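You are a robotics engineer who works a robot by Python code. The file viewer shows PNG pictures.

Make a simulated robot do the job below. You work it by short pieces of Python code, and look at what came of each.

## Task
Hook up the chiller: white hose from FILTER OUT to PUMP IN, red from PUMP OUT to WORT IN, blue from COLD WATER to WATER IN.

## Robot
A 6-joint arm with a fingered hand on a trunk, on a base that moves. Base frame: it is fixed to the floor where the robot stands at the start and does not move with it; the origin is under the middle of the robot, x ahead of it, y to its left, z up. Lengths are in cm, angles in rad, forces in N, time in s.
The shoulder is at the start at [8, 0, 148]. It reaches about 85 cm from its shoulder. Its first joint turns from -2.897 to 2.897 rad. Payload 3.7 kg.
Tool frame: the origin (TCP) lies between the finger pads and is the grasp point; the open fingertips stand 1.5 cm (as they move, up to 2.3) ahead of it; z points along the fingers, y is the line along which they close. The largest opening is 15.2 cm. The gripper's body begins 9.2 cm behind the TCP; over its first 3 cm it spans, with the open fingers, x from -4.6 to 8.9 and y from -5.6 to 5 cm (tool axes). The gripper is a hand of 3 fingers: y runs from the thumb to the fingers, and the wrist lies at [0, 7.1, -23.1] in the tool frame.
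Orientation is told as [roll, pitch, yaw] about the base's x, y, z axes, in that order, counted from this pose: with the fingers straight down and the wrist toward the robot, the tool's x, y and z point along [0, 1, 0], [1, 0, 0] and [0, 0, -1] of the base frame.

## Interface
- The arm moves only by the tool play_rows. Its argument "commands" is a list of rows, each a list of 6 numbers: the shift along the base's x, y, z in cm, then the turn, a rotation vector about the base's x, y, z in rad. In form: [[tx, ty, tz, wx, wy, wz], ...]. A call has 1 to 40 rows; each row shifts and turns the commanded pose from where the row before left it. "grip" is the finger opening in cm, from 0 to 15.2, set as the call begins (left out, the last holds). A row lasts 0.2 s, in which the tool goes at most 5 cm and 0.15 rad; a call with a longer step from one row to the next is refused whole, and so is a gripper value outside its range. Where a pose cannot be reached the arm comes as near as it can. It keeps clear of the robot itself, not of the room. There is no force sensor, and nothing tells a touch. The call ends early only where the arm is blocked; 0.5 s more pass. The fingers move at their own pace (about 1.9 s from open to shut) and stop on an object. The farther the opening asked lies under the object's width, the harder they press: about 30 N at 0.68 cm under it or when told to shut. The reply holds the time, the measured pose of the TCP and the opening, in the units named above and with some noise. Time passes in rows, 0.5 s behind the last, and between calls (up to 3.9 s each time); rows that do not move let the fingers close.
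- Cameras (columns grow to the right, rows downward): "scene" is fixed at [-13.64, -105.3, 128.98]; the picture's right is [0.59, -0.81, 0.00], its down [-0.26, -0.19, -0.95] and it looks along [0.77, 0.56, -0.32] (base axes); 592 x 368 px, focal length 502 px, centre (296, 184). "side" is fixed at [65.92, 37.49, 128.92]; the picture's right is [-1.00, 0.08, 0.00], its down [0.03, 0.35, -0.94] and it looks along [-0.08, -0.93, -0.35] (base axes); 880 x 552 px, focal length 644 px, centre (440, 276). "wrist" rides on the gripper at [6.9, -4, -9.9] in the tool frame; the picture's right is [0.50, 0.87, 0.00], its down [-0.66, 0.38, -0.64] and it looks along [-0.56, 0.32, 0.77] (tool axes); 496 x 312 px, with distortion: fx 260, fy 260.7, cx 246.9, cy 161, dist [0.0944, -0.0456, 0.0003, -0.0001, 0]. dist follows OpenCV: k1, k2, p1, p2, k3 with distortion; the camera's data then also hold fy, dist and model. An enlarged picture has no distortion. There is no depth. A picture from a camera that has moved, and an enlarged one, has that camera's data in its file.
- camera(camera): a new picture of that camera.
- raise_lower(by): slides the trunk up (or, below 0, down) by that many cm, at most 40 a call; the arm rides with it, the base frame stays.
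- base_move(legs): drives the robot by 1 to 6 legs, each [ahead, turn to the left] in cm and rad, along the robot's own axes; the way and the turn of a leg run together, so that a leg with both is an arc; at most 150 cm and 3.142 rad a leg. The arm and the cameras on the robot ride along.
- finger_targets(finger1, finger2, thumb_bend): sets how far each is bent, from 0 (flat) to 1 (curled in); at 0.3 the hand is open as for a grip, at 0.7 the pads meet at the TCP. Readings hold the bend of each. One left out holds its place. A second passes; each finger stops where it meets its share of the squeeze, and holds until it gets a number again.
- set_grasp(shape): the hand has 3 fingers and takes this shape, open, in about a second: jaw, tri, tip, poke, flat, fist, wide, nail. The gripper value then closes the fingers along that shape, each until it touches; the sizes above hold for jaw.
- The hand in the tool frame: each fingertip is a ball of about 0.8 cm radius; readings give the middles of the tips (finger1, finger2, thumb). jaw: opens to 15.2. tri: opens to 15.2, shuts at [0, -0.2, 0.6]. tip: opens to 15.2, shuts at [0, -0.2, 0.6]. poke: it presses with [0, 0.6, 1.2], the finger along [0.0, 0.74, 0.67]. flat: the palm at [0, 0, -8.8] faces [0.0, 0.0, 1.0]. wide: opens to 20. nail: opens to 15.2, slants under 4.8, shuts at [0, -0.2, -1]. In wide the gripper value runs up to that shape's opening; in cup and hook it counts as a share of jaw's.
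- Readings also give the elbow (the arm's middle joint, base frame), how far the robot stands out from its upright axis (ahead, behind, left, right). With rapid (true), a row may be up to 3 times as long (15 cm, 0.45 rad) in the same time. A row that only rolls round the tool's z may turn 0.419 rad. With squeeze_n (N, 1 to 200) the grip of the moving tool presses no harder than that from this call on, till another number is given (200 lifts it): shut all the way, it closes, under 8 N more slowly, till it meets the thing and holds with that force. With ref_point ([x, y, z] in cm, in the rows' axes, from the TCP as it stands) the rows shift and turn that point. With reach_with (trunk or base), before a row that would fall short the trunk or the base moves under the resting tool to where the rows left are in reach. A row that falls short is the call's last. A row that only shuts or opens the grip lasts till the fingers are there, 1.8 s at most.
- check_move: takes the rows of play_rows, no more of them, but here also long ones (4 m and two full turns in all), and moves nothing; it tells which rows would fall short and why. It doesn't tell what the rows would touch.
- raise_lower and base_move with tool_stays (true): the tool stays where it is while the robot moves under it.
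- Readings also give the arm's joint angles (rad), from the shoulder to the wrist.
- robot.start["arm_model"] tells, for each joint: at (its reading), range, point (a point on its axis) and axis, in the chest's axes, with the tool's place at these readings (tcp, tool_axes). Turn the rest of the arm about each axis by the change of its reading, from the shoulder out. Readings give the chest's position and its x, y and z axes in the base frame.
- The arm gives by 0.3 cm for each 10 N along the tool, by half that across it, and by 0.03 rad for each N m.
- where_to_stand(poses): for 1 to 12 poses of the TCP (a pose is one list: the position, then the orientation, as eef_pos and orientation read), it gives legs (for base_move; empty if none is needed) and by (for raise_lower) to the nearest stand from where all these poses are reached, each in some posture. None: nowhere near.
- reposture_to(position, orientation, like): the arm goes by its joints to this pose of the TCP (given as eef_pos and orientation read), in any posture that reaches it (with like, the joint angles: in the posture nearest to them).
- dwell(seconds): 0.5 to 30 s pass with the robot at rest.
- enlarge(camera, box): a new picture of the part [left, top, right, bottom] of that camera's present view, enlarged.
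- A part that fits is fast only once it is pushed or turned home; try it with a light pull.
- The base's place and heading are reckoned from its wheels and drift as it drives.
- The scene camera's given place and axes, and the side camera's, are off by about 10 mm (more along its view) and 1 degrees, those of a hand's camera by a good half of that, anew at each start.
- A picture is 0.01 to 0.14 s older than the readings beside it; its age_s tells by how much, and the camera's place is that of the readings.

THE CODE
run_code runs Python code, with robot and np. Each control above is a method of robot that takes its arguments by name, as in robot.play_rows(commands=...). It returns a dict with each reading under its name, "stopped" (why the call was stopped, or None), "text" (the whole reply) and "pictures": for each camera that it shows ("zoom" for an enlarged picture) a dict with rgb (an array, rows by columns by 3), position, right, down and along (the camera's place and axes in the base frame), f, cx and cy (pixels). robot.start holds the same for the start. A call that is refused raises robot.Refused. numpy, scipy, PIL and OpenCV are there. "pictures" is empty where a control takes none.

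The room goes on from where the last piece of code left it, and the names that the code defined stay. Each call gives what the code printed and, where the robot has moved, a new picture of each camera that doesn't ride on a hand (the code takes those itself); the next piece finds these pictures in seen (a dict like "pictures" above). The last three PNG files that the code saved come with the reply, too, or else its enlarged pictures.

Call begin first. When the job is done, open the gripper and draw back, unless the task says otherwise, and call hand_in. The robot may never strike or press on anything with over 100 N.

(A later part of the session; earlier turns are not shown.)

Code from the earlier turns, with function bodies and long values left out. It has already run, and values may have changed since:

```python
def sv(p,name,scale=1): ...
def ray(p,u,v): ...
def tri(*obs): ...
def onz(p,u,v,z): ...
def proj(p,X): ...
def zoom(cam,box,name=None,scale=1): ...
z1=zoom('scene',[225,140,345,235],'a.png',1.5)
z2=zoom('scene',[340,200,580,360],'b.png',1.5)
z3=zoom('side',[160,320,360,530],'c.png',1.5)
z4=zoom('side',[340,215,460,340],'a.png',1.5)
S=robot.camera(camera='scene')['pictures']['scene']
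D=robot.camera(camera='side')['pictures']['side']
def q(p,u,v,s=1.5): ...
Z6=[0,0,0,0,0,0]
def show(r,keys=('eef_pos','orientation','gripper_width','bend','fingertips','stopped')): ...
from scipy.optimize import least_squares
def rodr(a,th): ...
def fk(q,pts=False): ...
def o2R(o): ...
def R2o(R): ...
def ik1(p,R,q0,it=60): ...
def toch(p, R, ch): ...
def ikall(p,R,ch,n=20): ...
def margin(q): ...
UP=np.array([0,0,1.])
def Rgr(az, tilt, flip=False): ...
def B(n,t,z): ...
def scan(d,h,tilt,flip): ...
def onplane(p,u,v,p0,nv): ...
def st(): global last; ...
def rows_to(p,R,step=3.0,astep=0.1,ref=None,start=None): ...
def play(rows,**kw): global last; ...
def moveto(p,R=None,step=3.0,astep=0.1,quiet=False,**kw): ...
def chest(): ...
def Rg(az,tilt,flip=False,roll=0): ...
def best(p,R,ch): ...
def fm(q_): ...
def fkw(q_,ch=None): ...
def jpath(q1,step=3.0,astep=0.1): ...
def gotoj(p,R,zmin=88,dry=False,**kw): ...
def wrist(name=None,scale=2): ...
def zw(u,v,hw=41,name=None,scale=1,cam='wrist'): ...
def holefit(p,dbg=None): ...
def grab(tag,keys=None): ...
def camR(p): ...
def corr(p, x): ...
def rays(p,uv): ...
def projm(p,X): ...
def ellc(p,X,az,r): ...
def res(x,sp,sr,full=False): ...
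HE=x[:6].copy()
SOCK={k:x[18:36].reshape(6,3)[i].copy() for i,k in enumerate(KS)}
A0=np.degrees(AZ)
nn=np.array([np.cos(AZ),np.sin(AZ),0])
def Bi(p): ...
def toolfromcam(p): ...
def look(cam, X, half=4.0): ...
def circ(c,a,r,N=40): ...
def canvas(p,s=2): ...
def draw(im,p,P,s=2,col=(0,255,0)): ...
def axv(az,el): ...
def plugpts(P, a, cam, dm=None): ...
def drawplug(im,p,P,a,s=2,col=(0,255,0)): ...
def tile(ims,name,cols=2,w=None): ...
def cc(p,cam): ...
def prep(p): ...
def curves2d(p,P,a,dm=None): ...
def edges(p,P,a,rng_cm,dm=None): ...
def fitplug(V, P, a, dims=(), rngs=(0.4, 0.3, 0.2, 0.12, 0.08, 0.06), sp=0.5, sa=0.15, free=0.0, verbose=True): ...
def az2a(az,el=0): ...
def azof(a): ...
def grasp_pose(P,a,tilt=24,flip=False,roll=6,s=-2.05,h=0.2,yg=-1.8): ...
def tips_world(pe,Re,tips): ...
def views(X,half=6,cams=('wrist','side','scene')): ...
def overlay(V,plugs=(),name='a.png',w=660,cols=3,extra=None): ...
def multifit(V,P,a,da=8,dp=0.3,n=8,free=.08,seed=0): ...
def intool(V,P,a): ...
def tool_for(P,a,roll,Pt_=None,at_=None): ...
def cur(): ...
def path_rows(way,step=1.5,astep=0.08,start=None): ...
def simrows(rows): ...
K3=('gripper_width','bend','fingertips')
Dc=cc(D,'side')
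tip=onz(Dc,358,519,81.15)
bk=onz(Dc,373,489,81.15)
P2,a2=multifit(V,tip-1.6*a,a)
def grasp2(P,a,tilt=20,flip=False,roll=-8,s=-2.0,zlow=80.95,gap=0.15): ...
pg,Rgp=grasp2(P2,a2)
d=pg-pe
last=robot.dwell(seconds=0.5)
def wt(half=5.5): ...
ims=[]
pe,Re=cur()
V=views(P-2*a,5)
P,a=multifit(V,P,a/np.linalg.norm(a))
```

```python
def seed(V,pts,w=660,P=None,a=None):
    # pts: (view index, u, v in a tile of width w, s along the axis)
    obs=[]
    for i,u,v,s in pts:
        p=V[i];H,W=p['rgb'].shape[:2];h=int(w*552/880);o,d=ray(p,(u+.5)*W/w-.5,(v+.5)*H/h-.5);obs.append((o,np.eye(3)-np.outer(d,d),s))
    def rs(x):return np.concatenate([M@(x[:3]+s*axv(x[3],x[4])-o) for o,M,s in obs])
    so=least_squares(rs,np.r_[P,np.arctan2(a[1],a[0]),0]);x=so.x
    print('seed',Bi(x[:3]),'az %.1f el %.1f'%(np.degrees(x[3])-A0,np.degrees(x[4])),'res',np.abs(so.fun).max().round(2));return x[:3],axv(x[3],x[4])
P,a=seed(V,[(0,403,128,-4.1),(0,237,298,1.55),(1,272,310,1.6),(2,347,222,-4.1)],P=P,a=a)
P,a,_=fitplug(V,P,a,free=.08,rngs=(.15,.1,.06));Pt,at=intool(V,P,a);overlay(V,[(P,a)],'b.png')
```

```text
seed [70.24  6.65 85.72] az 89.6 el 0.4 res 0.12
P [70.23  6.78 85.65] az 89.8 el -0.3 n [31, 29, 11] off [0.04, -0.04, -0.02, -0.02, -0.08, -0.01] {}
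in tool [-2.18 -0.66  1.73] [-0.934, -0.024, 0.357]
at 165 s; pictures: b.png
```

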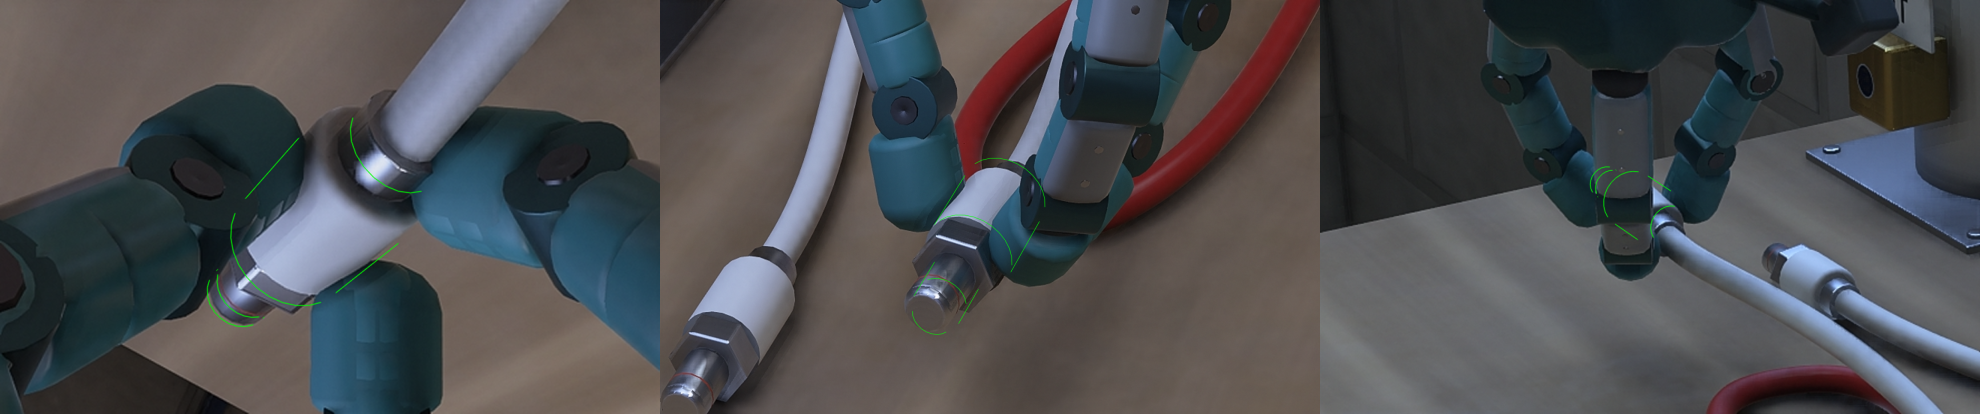

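```python
def sidepic(box=(230,320,600,552)):return canvas(zoom('side',box),1)
ims=[]
for n_,t_,z_,az,ro in [(71.5,8,85.6,75,-4),(73,9.5,85.6,60,0),(74.5,11,85.6,45,5)]:
    play(path_rows([tool_for(B(n_,t_,z_),az2a(az),ro)],step=.7,astep=.05));show(last,K3)
    ims+=[canvas(wt()),sidepic()]
    if last['gripper_width']<1.2:break
tile(ims[0::2]+ims[1::2],'a.png',len(ims)//2,660)
```

```text
{'gripper_width': 1.62, 'bend': [0.66, 0.66, 0.67], 'fingertips': [[1.25, 0.81, 0.76], [-1.42, 0.75, 0.74], [-0.01, -2.05, 1.05]]}
{'gripper_width': 0.0, 'bend': [0.67, 0.67, 0.72], 'fingertips': [[1.06, 0.48, 0.64], [-1.1, 0.58, 0.66], [0.0, -0.35, 0.29]]}
at 170 s; pictures: scene, side, a.png
```

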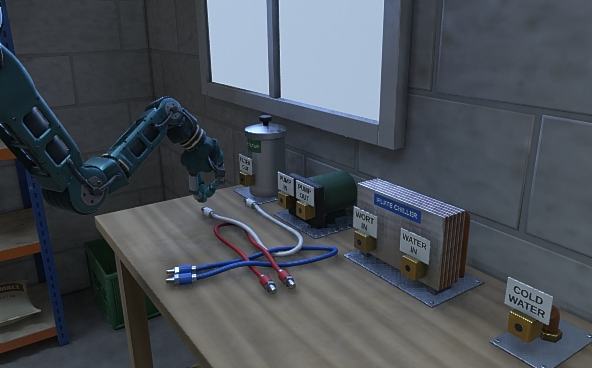

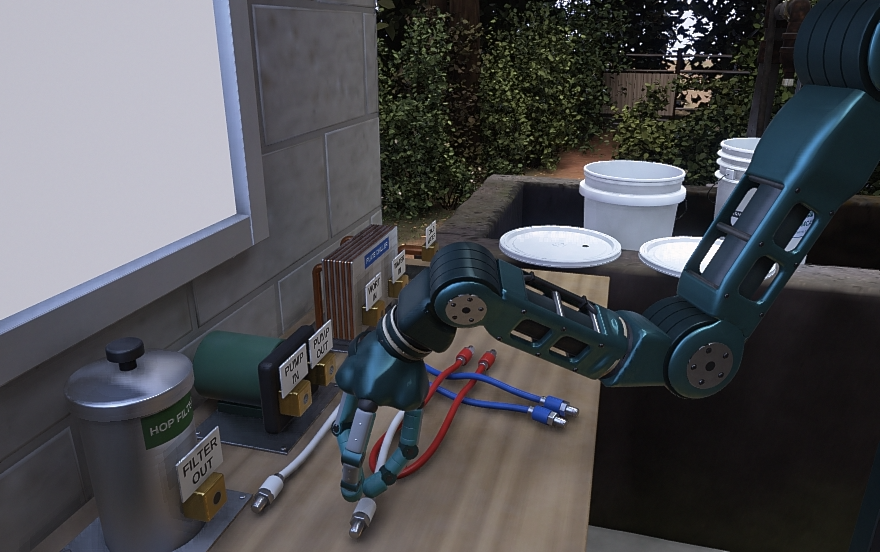

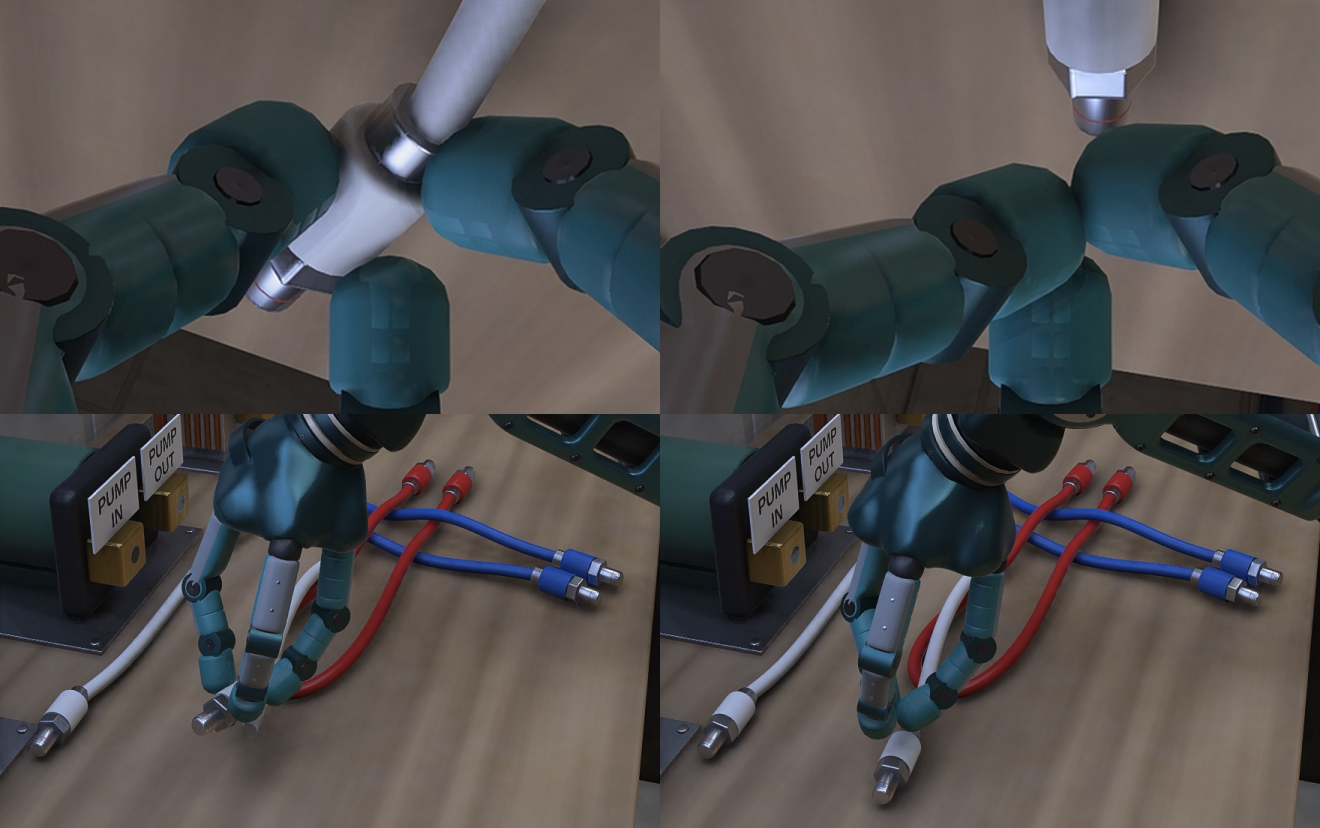

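```python
last=robot.finger_targets(finger1=0.71,finger2=0.71,thumb_bend=0.52);show(last,K3)
play([Z6],squeeze_n=12)
gotoj(B(68.5,5,87),Rg(A0+88,15,0,-4),zmin=85)
tip=onz(Dc,355,534,81.15);bk=onz(Dc,371,500,81.15);a=(tip-bk)/np.linalg.norm(tip-bk);print(Bi(tip),azof(a)-A0)
V=views(tip-3.5*a,6)
P2,a2=multifit(V,tip-1.6*a,a)
overlay(V,[(P2,a2)])
```

```text
{'gripper_width': 3.21, 'bend': [0.7, 0.7, 0.52], 'fingertips': [[0.8, 0.5, 0.49], [-0.64, 0.34, 0.49], [0.0, -4.23, 0.63]]}
jpath 5 min z 86.4 max n 71.1 q [-0.4   0.29  1.84 -0.12 -1.34 -2.64]
at [ 65.93 -19.02  86.95] err [-0.03  0.11 -0.05] aerr [-0.004, 0.003, 0.004] q [-0.396, 0.304, 0.0, 1.836, -0.113, -1.346, -2.648] chz 129.35
[70.63  9.66 81.15] 93.18160383620881
score 166.1 P [70.66  8.31 81.12] az 93.7 el 0.2 n [82, 84, 82] off [-0.01, 0.08, -0.13, -0.1, 0.01, 0.01] {}
at 173 s; pictures: scene, side, a.png
```

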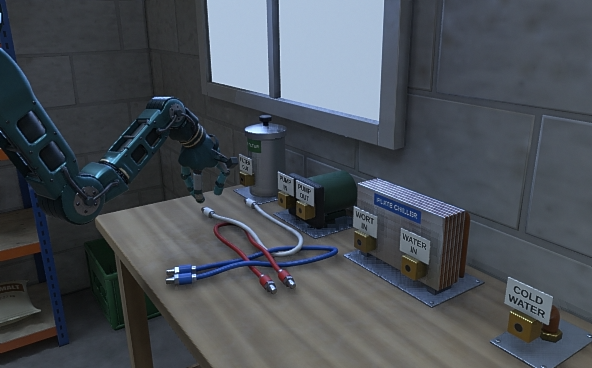

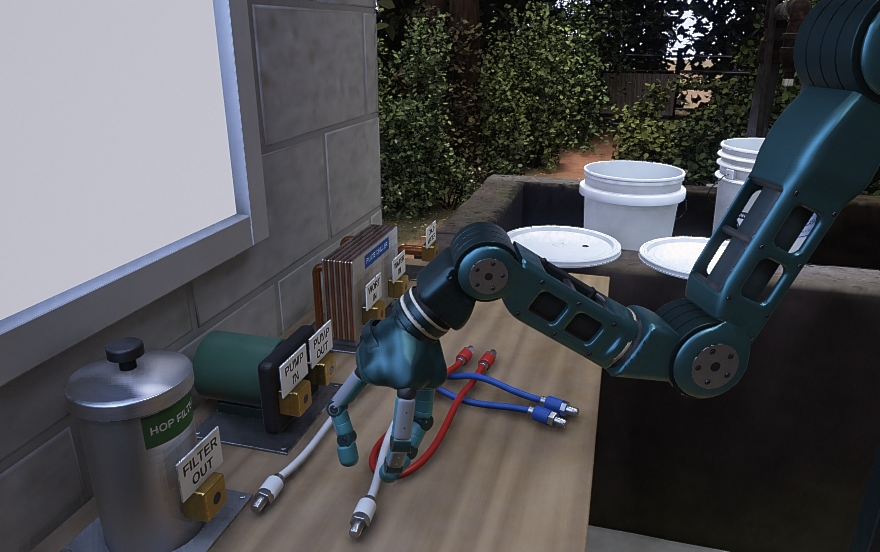

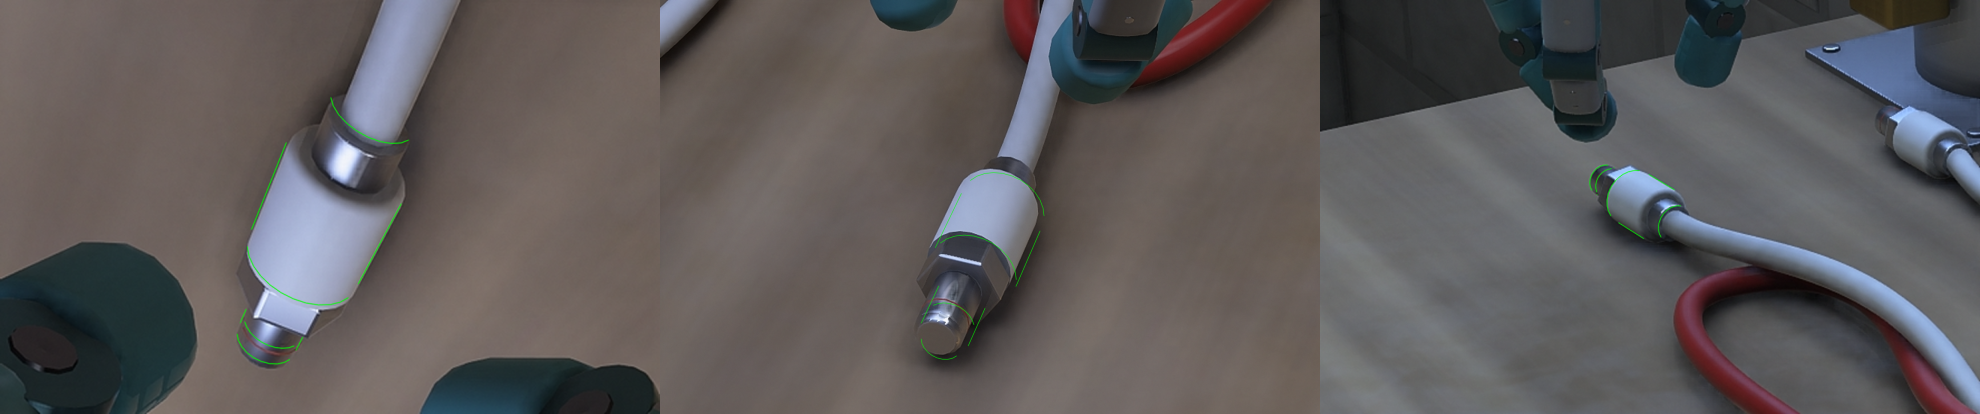

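```python
def grasp2(P,a,tilt=20,flip=False,roll=-8,s=-2.0,zlow=80.95,gap=0.15,tips=None):
    tips=np.array([[.72,.42,.5],[-.72,.42,.5]]) if tips is None else tips
    R=Rg(azof(a),tilt,flip,-roll if flip else roll)
    ah=np.array([a[0],a[1],0]);ah/=np.linalg.norm(ah);side=np.cross(UP,ah)*(-1 if flip else 1)
    tw=tips@R.T;mid=tw.mean(0)
    pe=P+s*a+side*(1.86+gap)-mid
    pe[2]=zlow-tw[:,2].min()
    return pe,R
def descend(pg,Rgp,h=2.5):
    moveto(pg+h*UP,Rgp,step=1.5)
    pe,Re=cur();d=pg-pe
    play([[d[0]/2,d[1]/2,-.5,0,0,0]]*2+[[0,0,(d[2]+1)/5,0,0,0]]*5)
    print('off',cur()[0]-pg)
pg,Rgp=grasp2(P2,a2,tilt=15,s=-1.8,zlow=80.9,gap=0.05)
descend(pg,Rgp);show(last,K3)
ims=[canvas(wt())]
for tb in (0.57,0.59,0.61,0.63,0.65):
    last=robot.finger_targets(thumb_bend=tb);print(tb,end=' ');show(last,('eef_pos',)+K3);ims.append(canvas(wt()))
tile(ims,'a.png',3,660)
```

```text
at [ 67.1  -18.32  84.32] err [ 0.01 -0.14  0.2 ] aerr [0.006, -0.001, -0.005] q [-0.4, 0.264, 0.0, 1.752, -0.061, -1.147, -2.717] chz 129.35
off [0.14 0.03 0.02]
{'gripper_width': 3.17, 'bend': [0.7, 0.7, 0.52], 'fingertips': [[0.71, 0.38, 0.54], [-0.64, 0.34, 0.49], [0.0, -4.23, 0.63]]}
0.57 {'eef_pos': [67.13, -18.19, 81.6], 'gripper_width': 2.44, 'bend': [0.71, 0.7, 0.56], 'fingertips': [[0.57, 0.42, 0.55], [-0.71, 0.4, 0.6], [0.04, -3.48, 0.58]]}
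0.59 {'eef_pos': [67.13, -18.19, 81.63], 'gripper_width': 1.89, 'bend': [0.7, 0.7, 0.59], 'fingertips': [[0.74, 0.38, 0.47], [-0.71, 0.4, 0.6], [0.02, -2.92, 0.58]]}
0.61 {'eef_pos': [67.17, -18.21, 81.7], 'gripper_width': 1.8, 'bend': [0.7, 0.7, 0.61], 'fingertips': [[0.74, 0.38, 0.47], [-0.6, 0.47, 0.61], [-0.02, -2.83, 0.62]]}
0.63 {'eef_pos': [67.13, -18.3, 81.66], 'gripper_width': 1.8, 'bend': [0.7, 0.7, 0.61], 'fingertips': [[0.74, 0.38, 0.47], [-0.68, 0.47, 0.54], [-0.04, -2.83, 0.77]]}
0.65 {'eef_pos': [67.13, -18.31, 81.68], 'gripper_width': 1.8, 'bend': [0.7, 0.7, 0.62], 'fingertips': [[0.74, 0.38, 0.47], [-0.68, 0.47, 0.54], [-0.04, -2.83, 0.77]]}
at 181 s; pictures: scene, side, a.png
```

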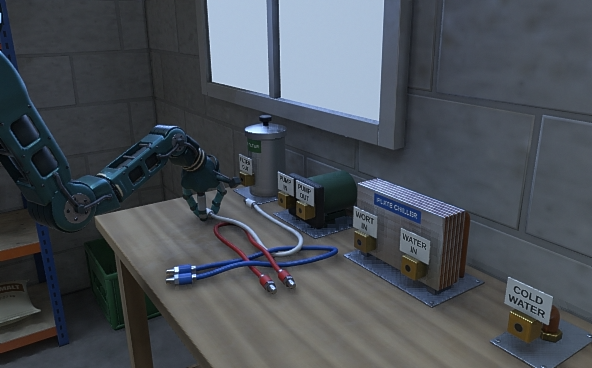

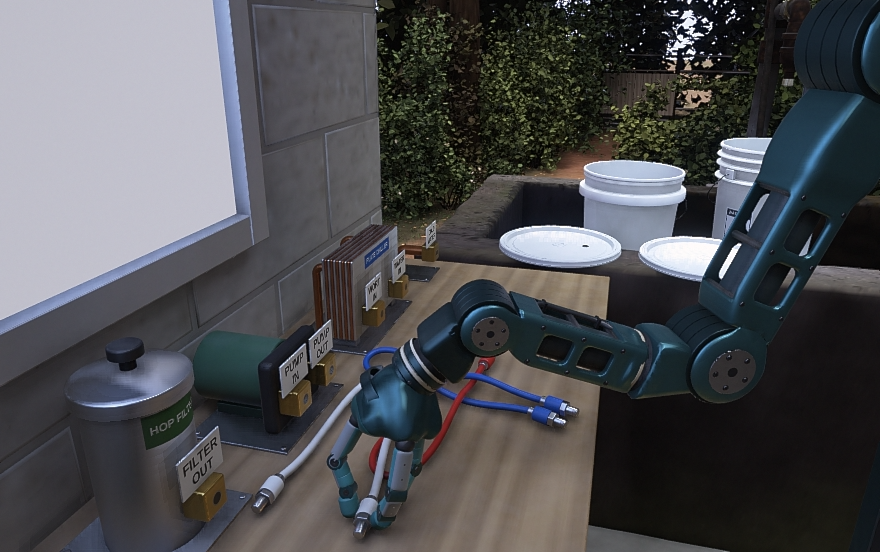

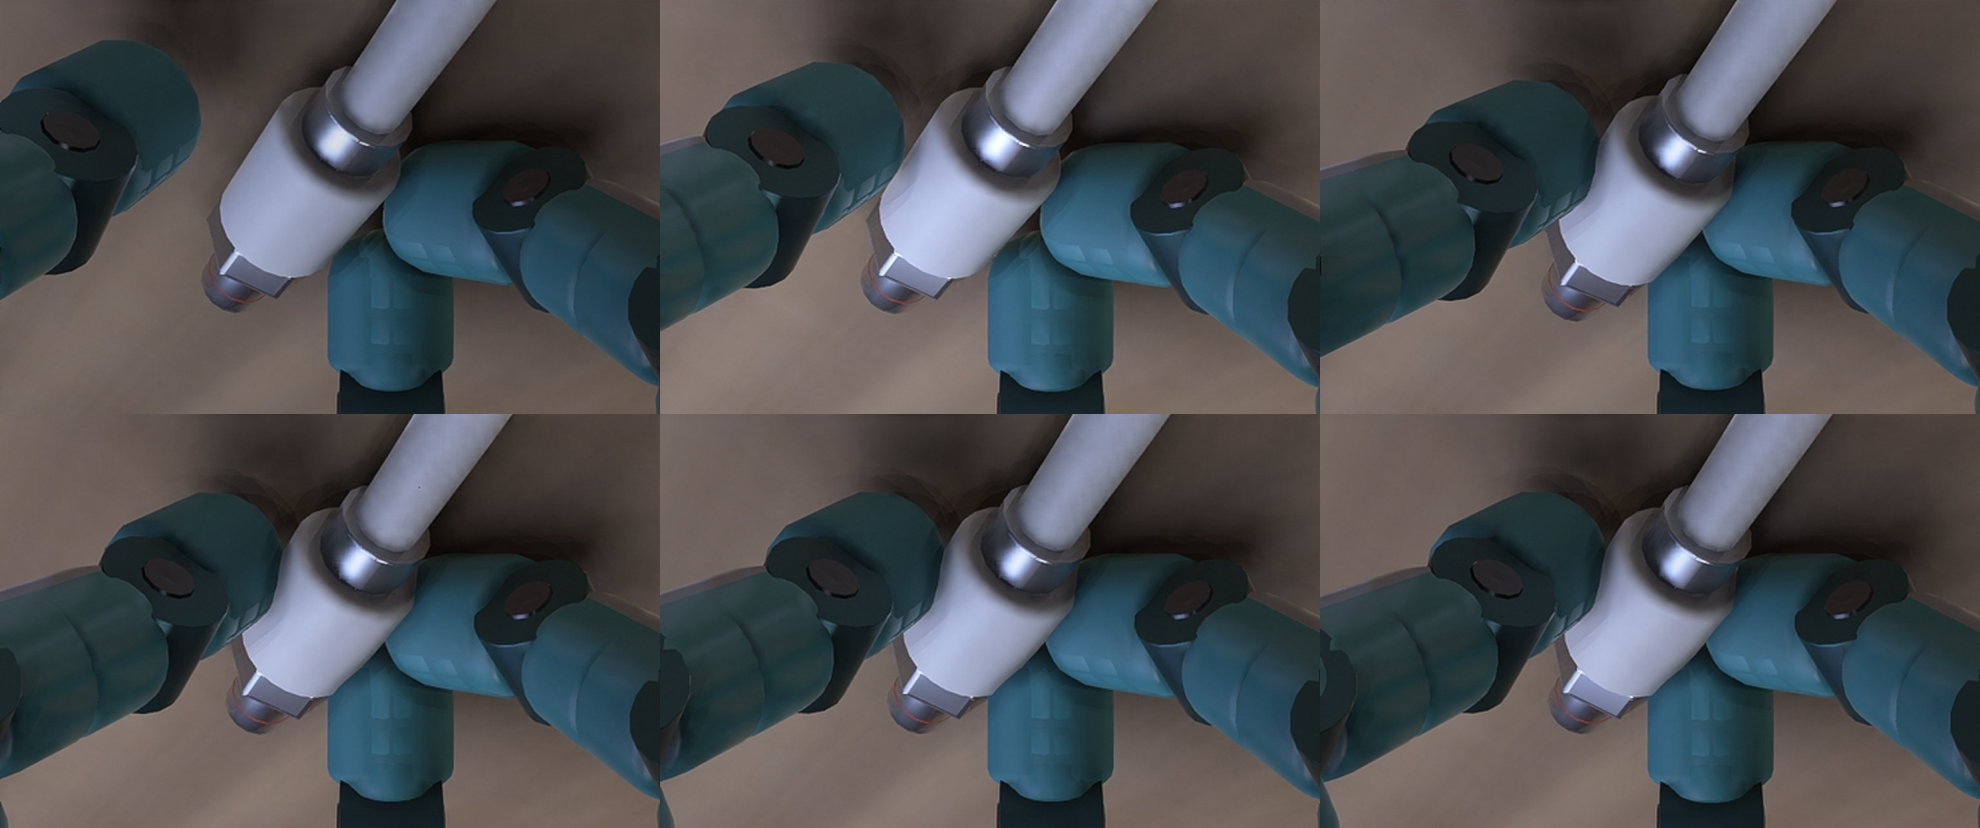

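```python
ims=[];sp=[]
play([[0,0,.3,0,0,0]]*5);show(last,K3);ims.append(canvas(wt()));sp.append(sidepic())
pe,Re=cur();P=P2+1.5*UP+B(-.2,0,0);V=views(P-2*a2,5);P,a,_=fitplug(V,P,a2,free=.08,rngs=(.25,.15,.08));Pt,at=intool(V,P,a)
P0=Bi(P);az0=azof(a)-A0
for i in (1,2):
    play(path_rows([tool_for(B(P0[0]+.7*i,P0[1]+.3*i,82.6),az2a(az0-12*i),-8)],step=.7,astep=.04));show(last,K3)
    ims.append(canvas(wt()));sp.append(sidepic())
    if last['gripper_width']<1.2:break
tile(ims+sp,'a.png',len(ims),660)
```

```text
{'gripper_width': 1.76, 'bend': [0.7, 0.7, 0.62], 'fingertips': [[0.71, 0.39, 0.59], [-0.68, 0.47, 0.54], [-0.04, -2.83, 0.77]]}
P [70.31  8.5  82.47] az 95.9 el 1.4 n [54, 52, 16] off [0.09, -0.02, 0.02, -0.17, -0.01, 0.08] {}
in tool [-1.9  -1.    1.31] [-0.97, 0.041, 0.239]
{'gripper_width': 1.76, 'bend': [0.7, 0.7, 0.62], 'fingertips': [[0.71, 0.39, 0.59], [-0.68, 0.47, 0.54], [-0.04, -2.83, 0.77]]}
{'gripper_width': 1.82, 'bend': [0.7, 0.7, 0.62], 'fingertips': [[0.71, 0.39, 0.59], [-0.68, 0.47, 0.54], [-0.04, -2.83, 0.77]]}
at 186 s; pictures: scene, side, a.png
```

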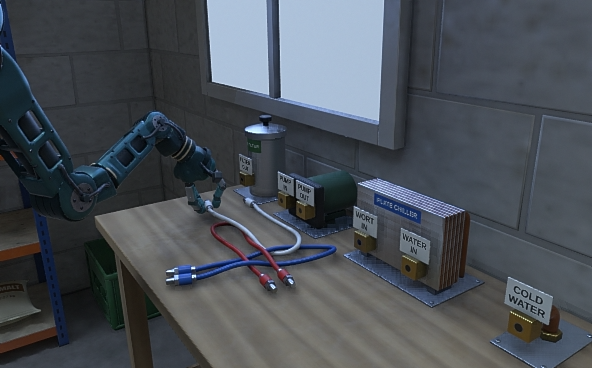

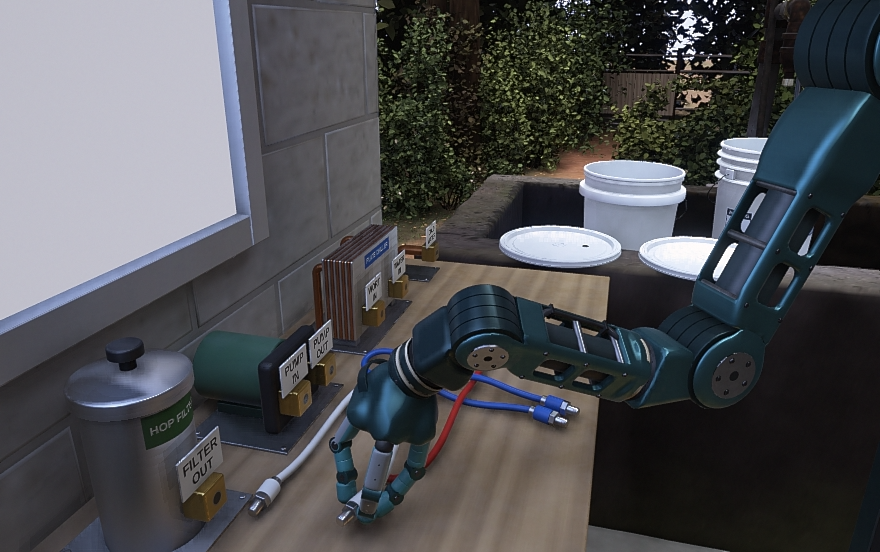

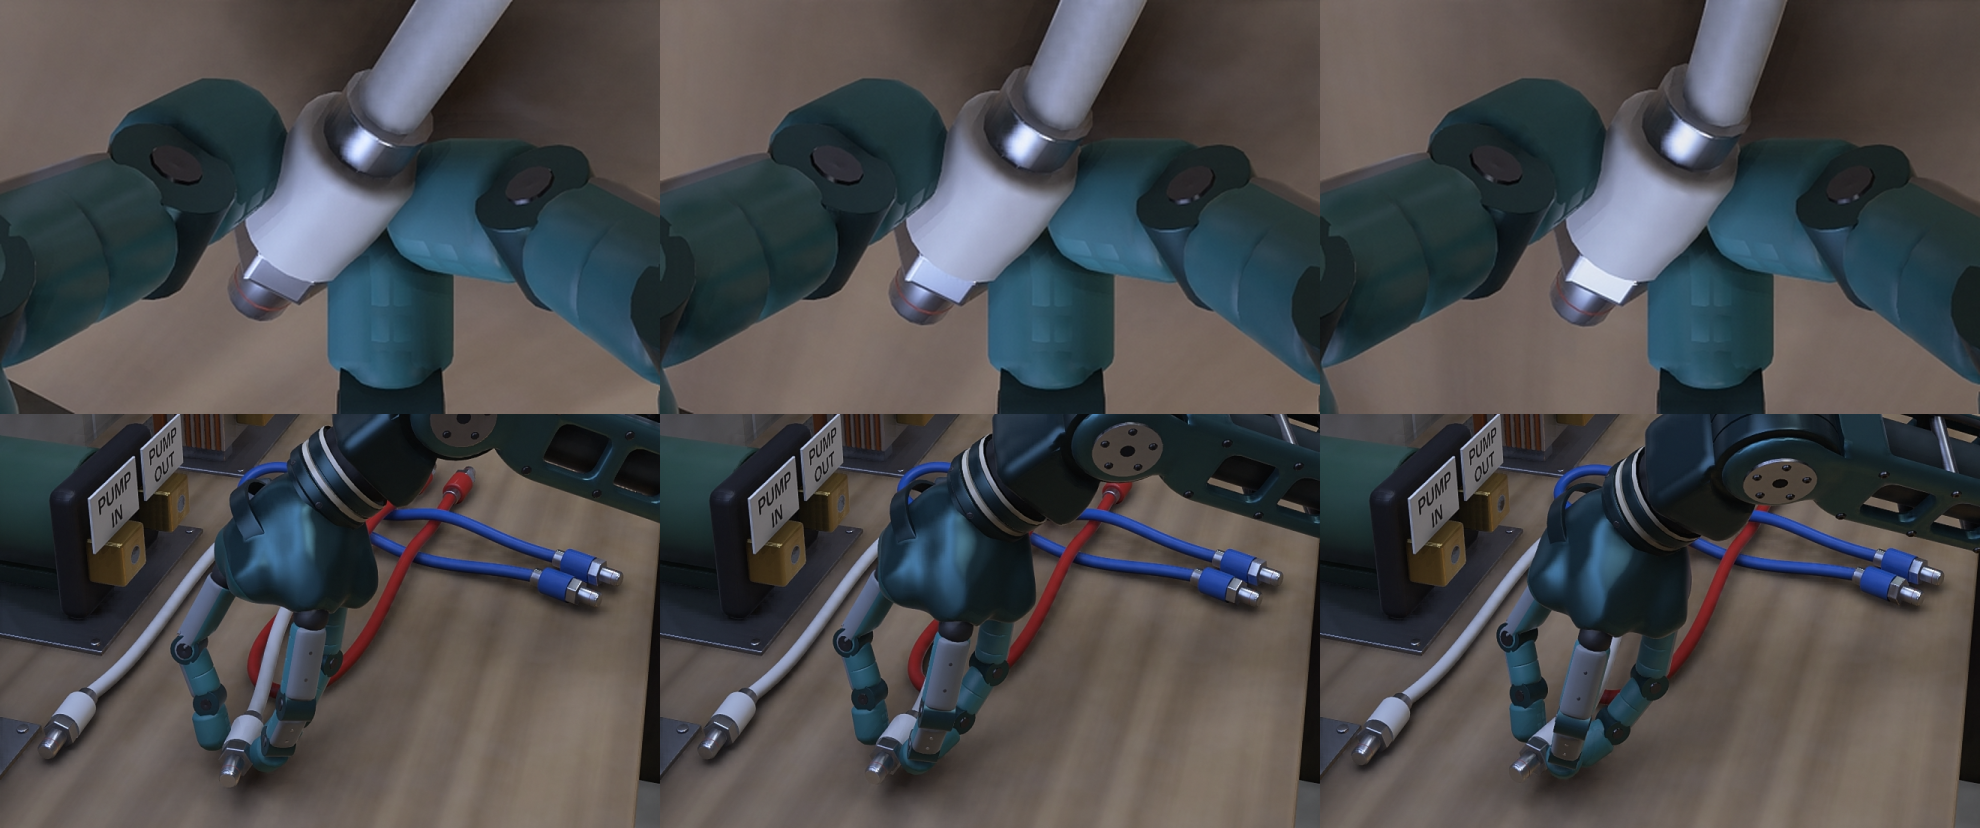

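```python
print(last['elbow'])
ims=[];sp=[]
for n_,t_,z_,az,ro in [(73.5,11,83,50,-2),(75.5,12.5,84,30,8),(77.5,13.2,85.5,10,18)]:
    rows=path_rows([tool_for(B(n_,t_,z_),az2a(az),ro)],step=.7,astep=.05)
    if not simrows(rows):break
    play(rows);show(last,K3)
    ims.append(canvas(wt()));sp.append(sidepic((180,320,550,552)))
    if last['gripper_width']<1.2:break
tile(ims+sp,'a.png',len(ims),660)
```

```text
[31.39, -20.19, 97.59]
sim ok: rows 8 min margin 0.51 elbow z 98.1 q [-0.63  0.48  1.41 -0.67 -1.5  -1.78]
{'gripper_width': 1.77, 'bend': [0.7, 0.7, 0.62], 'fingertips': [[0.69, 0.36, 0.49], [-0.68, 0.47, 0.54], [-0.04, -2.83, 0.77]]}
sim ok: rows 8 min margin 0.33 elbow z 101.2 q [-0.6   0.67  1.17 -0.59 -1.68 -1.46]
{'gripper_width': 1.77, 'bend': [0.7, 0.7, 0.62], 'fingertips': [[0.69, 0.36, 0.49], [-0.68, 0.47, 0.54], [-0.04, -2.83, 0.77]]}
sim ok: rows 8 min margin 0.23 elbow z 105.1 q [-0.56  0.78  1.02 -0.44 -1.78 -1.12]
{'gripper_width': 0.4, 'bend': [0.71, 0.7, 0.65], 'fingertips': [[0.61, 0.28, 0.45], [-0.68, 0.47, 0.54], [-0.04, -1.38, 0.42]]}
at 193 s; pictures: scene, side, a.png
```

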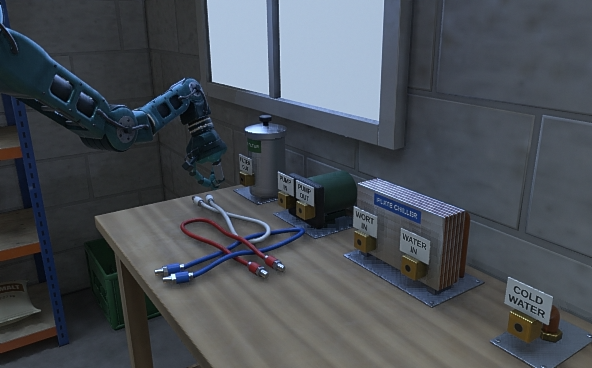

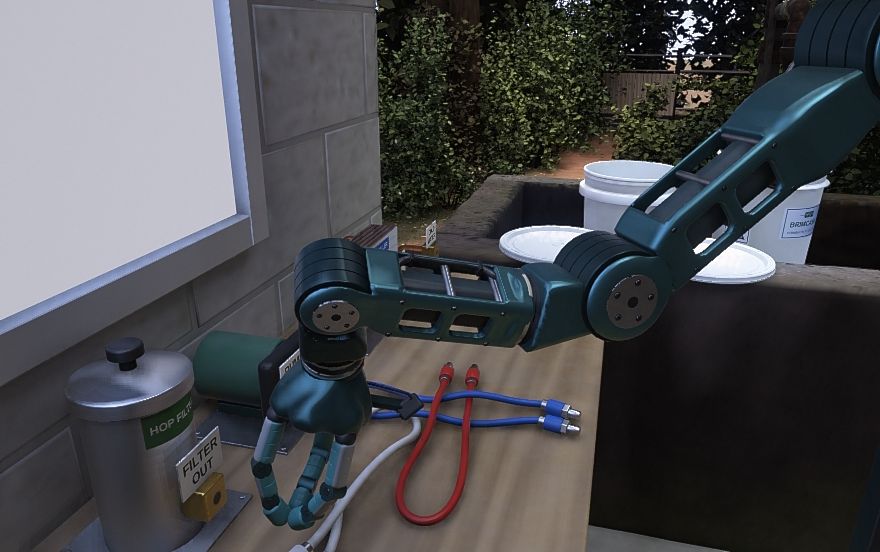

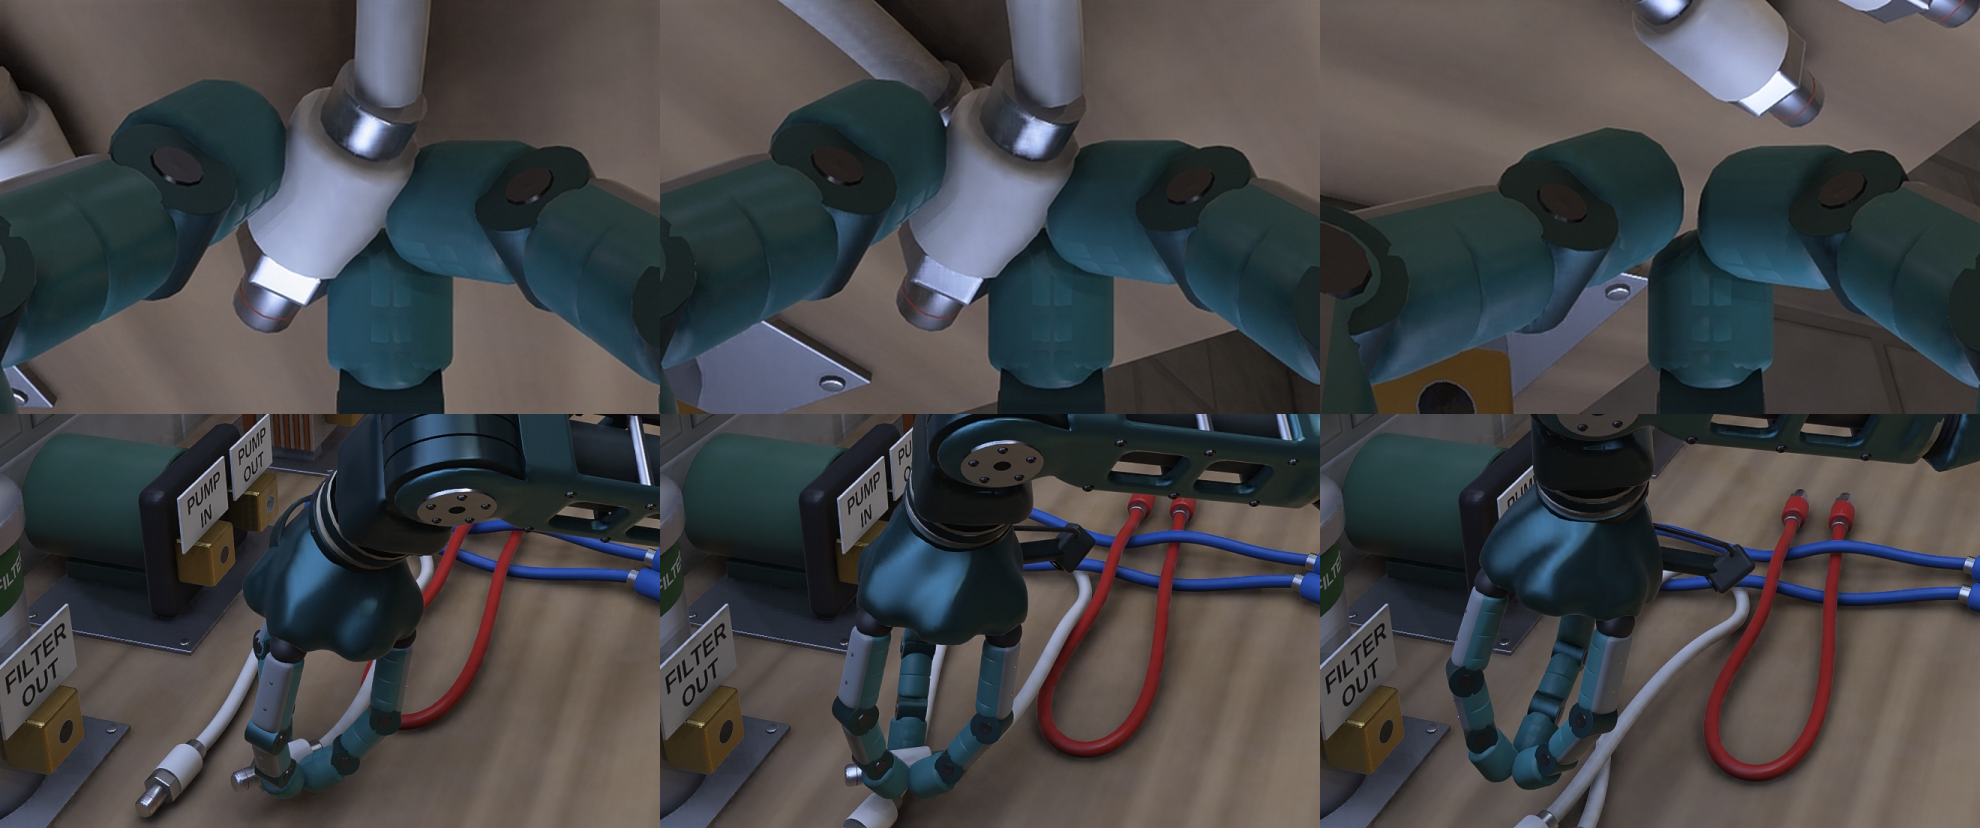

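```python
last=robot.finger_targets(finger1=0.3,finger2=0.3,thumb_bend=0.3) if False else last
moveto(st()[0]+4*UP-3*nn,Rg(A0+25,18,0,8))
gotoj(B(72,-5,98),Rg(A0+60,10,0,0),zmin=88)
last=robot.raise_lower(by=10)
play([Z6],grip=15.2)
gotoj(B(66,-12,103),Rg(A0+65,-12,0,-15),zmin=95)
w=wrist('a.png')
zoom('side',[260,330,620,552],'b.png',1.5)
zoom('scene',[140,175,330,295],'c.png',2);
```

```text
at [ 72.54 -12.04  90.46] err [ 0.15  0.16 -0.17] aerr [0.0, 0.003, -0.007] q [-0.648, 0.668, 0.0, 1.37, -0.635, -1.838, -1.457] chz 129.35
jpath 8 min z 90.7 max n 72.8 q [-0.26  0.56  1.92 -0.38 -1.83 -2.52]
at [ 65.8  -29.78  98.01] err [ 0.03 -0.06  0.01] aerr [0.004, -0.001, 0.002] q [-0.251, 0.562, 0.0, 1.922, -0.374, -1.833, -2.522] chz 129.35
jpath 5 min z 103.0 max n 72.0 q [-0.38  0.28  2.07 -0.79 -1.65 -2.73]
at [ 57.8  -34.23 102.98] err [ 0.09 -0.03 -0.02] aerr [-0.001, 0.002, 0.004] q [-0.384, 0.278, 0.0, 2.066, -0.785, -1.648, -2.733] chz 138.98
at 203 s; pictures: scene, side, a.png, b.png, c.png
```

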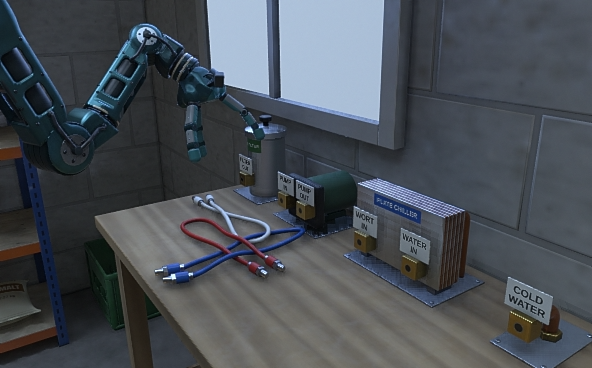

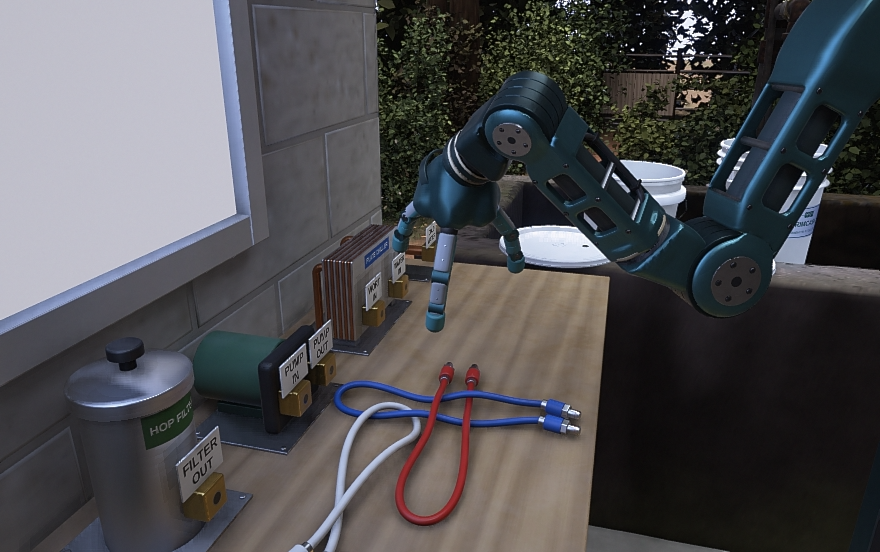

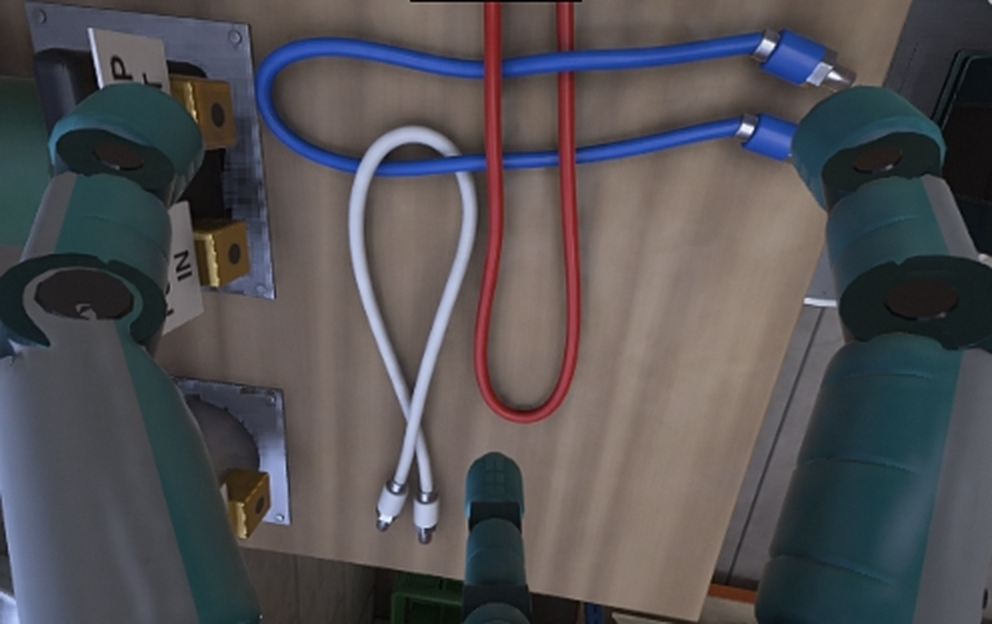

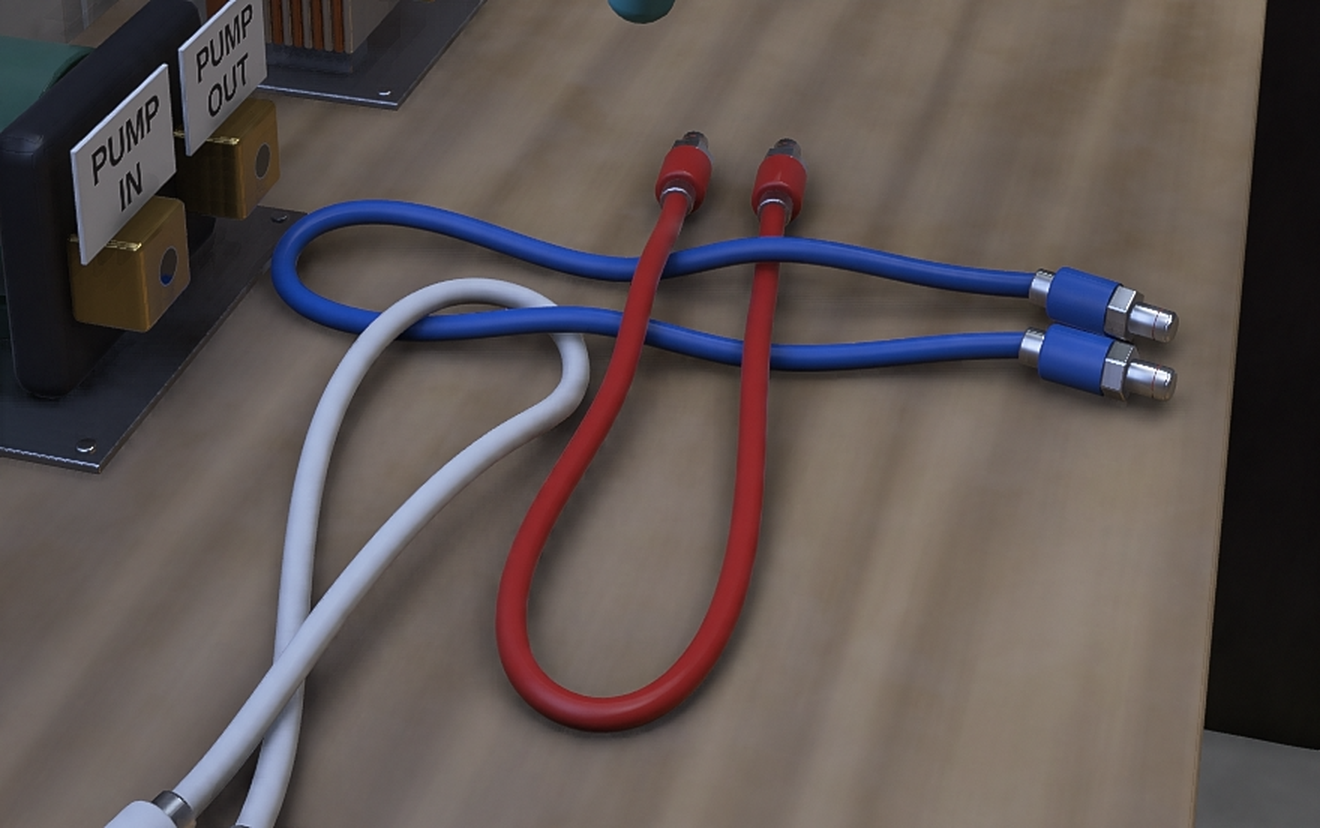

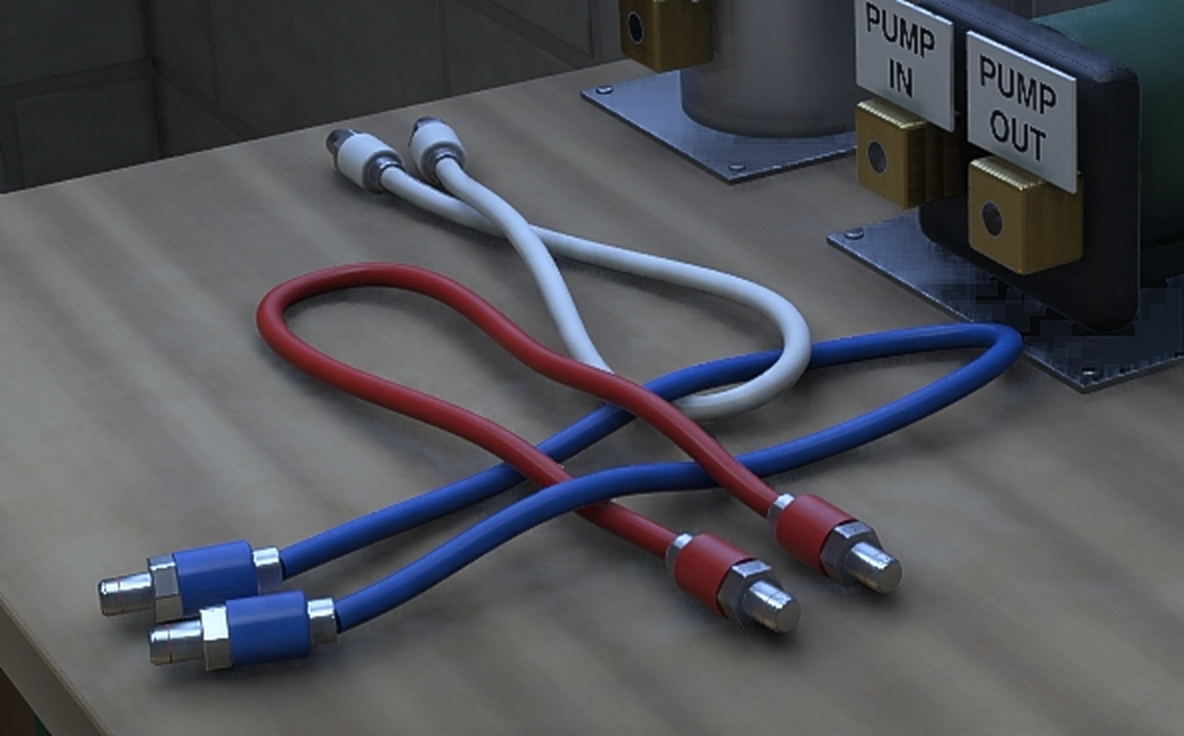

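```python
wc=corr(w,HE)
def bz(p,u,v,z=80.55,s=2):return Bi(onz(p,(u+.5)/s-.5,(v+.5)/s-.5,z))
for nm,uv in [('blue apex',(264,88)),('A sh',(280,57)),('A',(330,46)),('A2',(420,58)),('B sh',(285,138)),('B',(340,164)),('white apex',(415,134)),('w L',(357,210)),('w R',(470,210)),('red apex',(527,416)),('bA tip',(852,78)),('w1 tip',(426,540)),('w2 tip',(383,526)),('pump plate',(247,23)),('pump plate2',(273,298)),('edge',(910,0)),('corner',(700,620)),('edge L',(245,548))]:
    print(nm,bz(wc,*uv))
for nm,uv in [('r1tip',(449,364)),('r2tip',(474,366)),('bA',(578,415)),('bB',(578,431))]:print(nm,Bi(onz(Dc,*uv,81.1)))
# label and equipment sizes
z1c=cc(z1,'scene');z3c=cc(z3,'side');z2c=cc(z2,'scene');z4c=cc(z4,'side')
for nm,a_,b_ in [('pin label TL',(402,185),(737,187)),('pin label TR',(493,225),(839,93)),('pout label TL',(509,234),(852,77)),('filter label TL',(178,83),(328,573)),('filter label TR',(250,114),(496,419))]:
    print(nm,Bi(tri(q(z1c,*a_),q(z3c,*b_))[0]))
for nm,a_,b_ in [('wort TL',(77,22),(431,472)),('water TR',(340,140),(691,230)),('chiller top R',(390,60),(640,75)),('cold TL',(610,265),(833,92))]:
    print(nm,Bi(tri(q(z2c,*a_),q(z4c,*b_))[0]))
print({k:Bi(v) for k,v in SOCK.items()})
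```

```text
blue apex [ 83.77 -16.07  80.55]
A sh [ 82.56 -17.92  80.55]
A [ 79.34 -18.83  80.55]
A2 [ 73.74 -18.72  80.55]
B sh [ 82.65 -13.22  80.55]
B [ 79.01 -12.    80.55]
white apex [ 73.96 -14.41  80.55]
w L [77.92 -9.08 80.55]
w R [ 70.04 -10.    80.55]
red apex [64.35  5.6  80.55]
bA tip [ 48.93 -19.5   80.55]
w1 tip [71.86 19.75 80.55]
w2 tip [75.8  18.9  80.55]
pump plate [ 84.46 -19.55  80.55]
pump plate2 [84.47 -1.69 80.55]
edge [ 47.36 -23.33  80.55]
corner [47.15 23.52 80.55]
edge L [88.84 23.82 80.55]
r1tip [ 70.63 -29.    81.1 ]
r2tip [ 66.69 -29.43  81.1 ]
bA [ 49.95 -19.57  81.1 ]
bB [ 49.68 -15.68  81.1 ]
pin label TL [85.27 -3.15 91.77]
pin label TR [85.26 -9.98 91.79]
pout label TL [ 85.3  -11.12  91.77]
filter label TL [85.25 16.7  91.76]
filter label TR [85.25  9.86 91.77]
wort TL [ 85.32 -31.51  91.78]
water TR [ 85.25 -51.33  91.87]
chiller top R [ 87.07 -52.41  96.03]
cold TL [ 85.37 -66.13  91.78]
{'filter': array([83.97, 13.24, 85.62]), 'pin': array([83.96, -6.63, 85.63]), 'pout': array([ 83.97, -14.6 ,  85.63]), 'wort': array([ 83.96, -35.04,  85.64]), 'water': array([ 83.95, -48.05,  85.65]), 'cold': array([ 83.97, -69.64,  85.64])}
at 203 s; pictures: none, as the robot has not moved
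```

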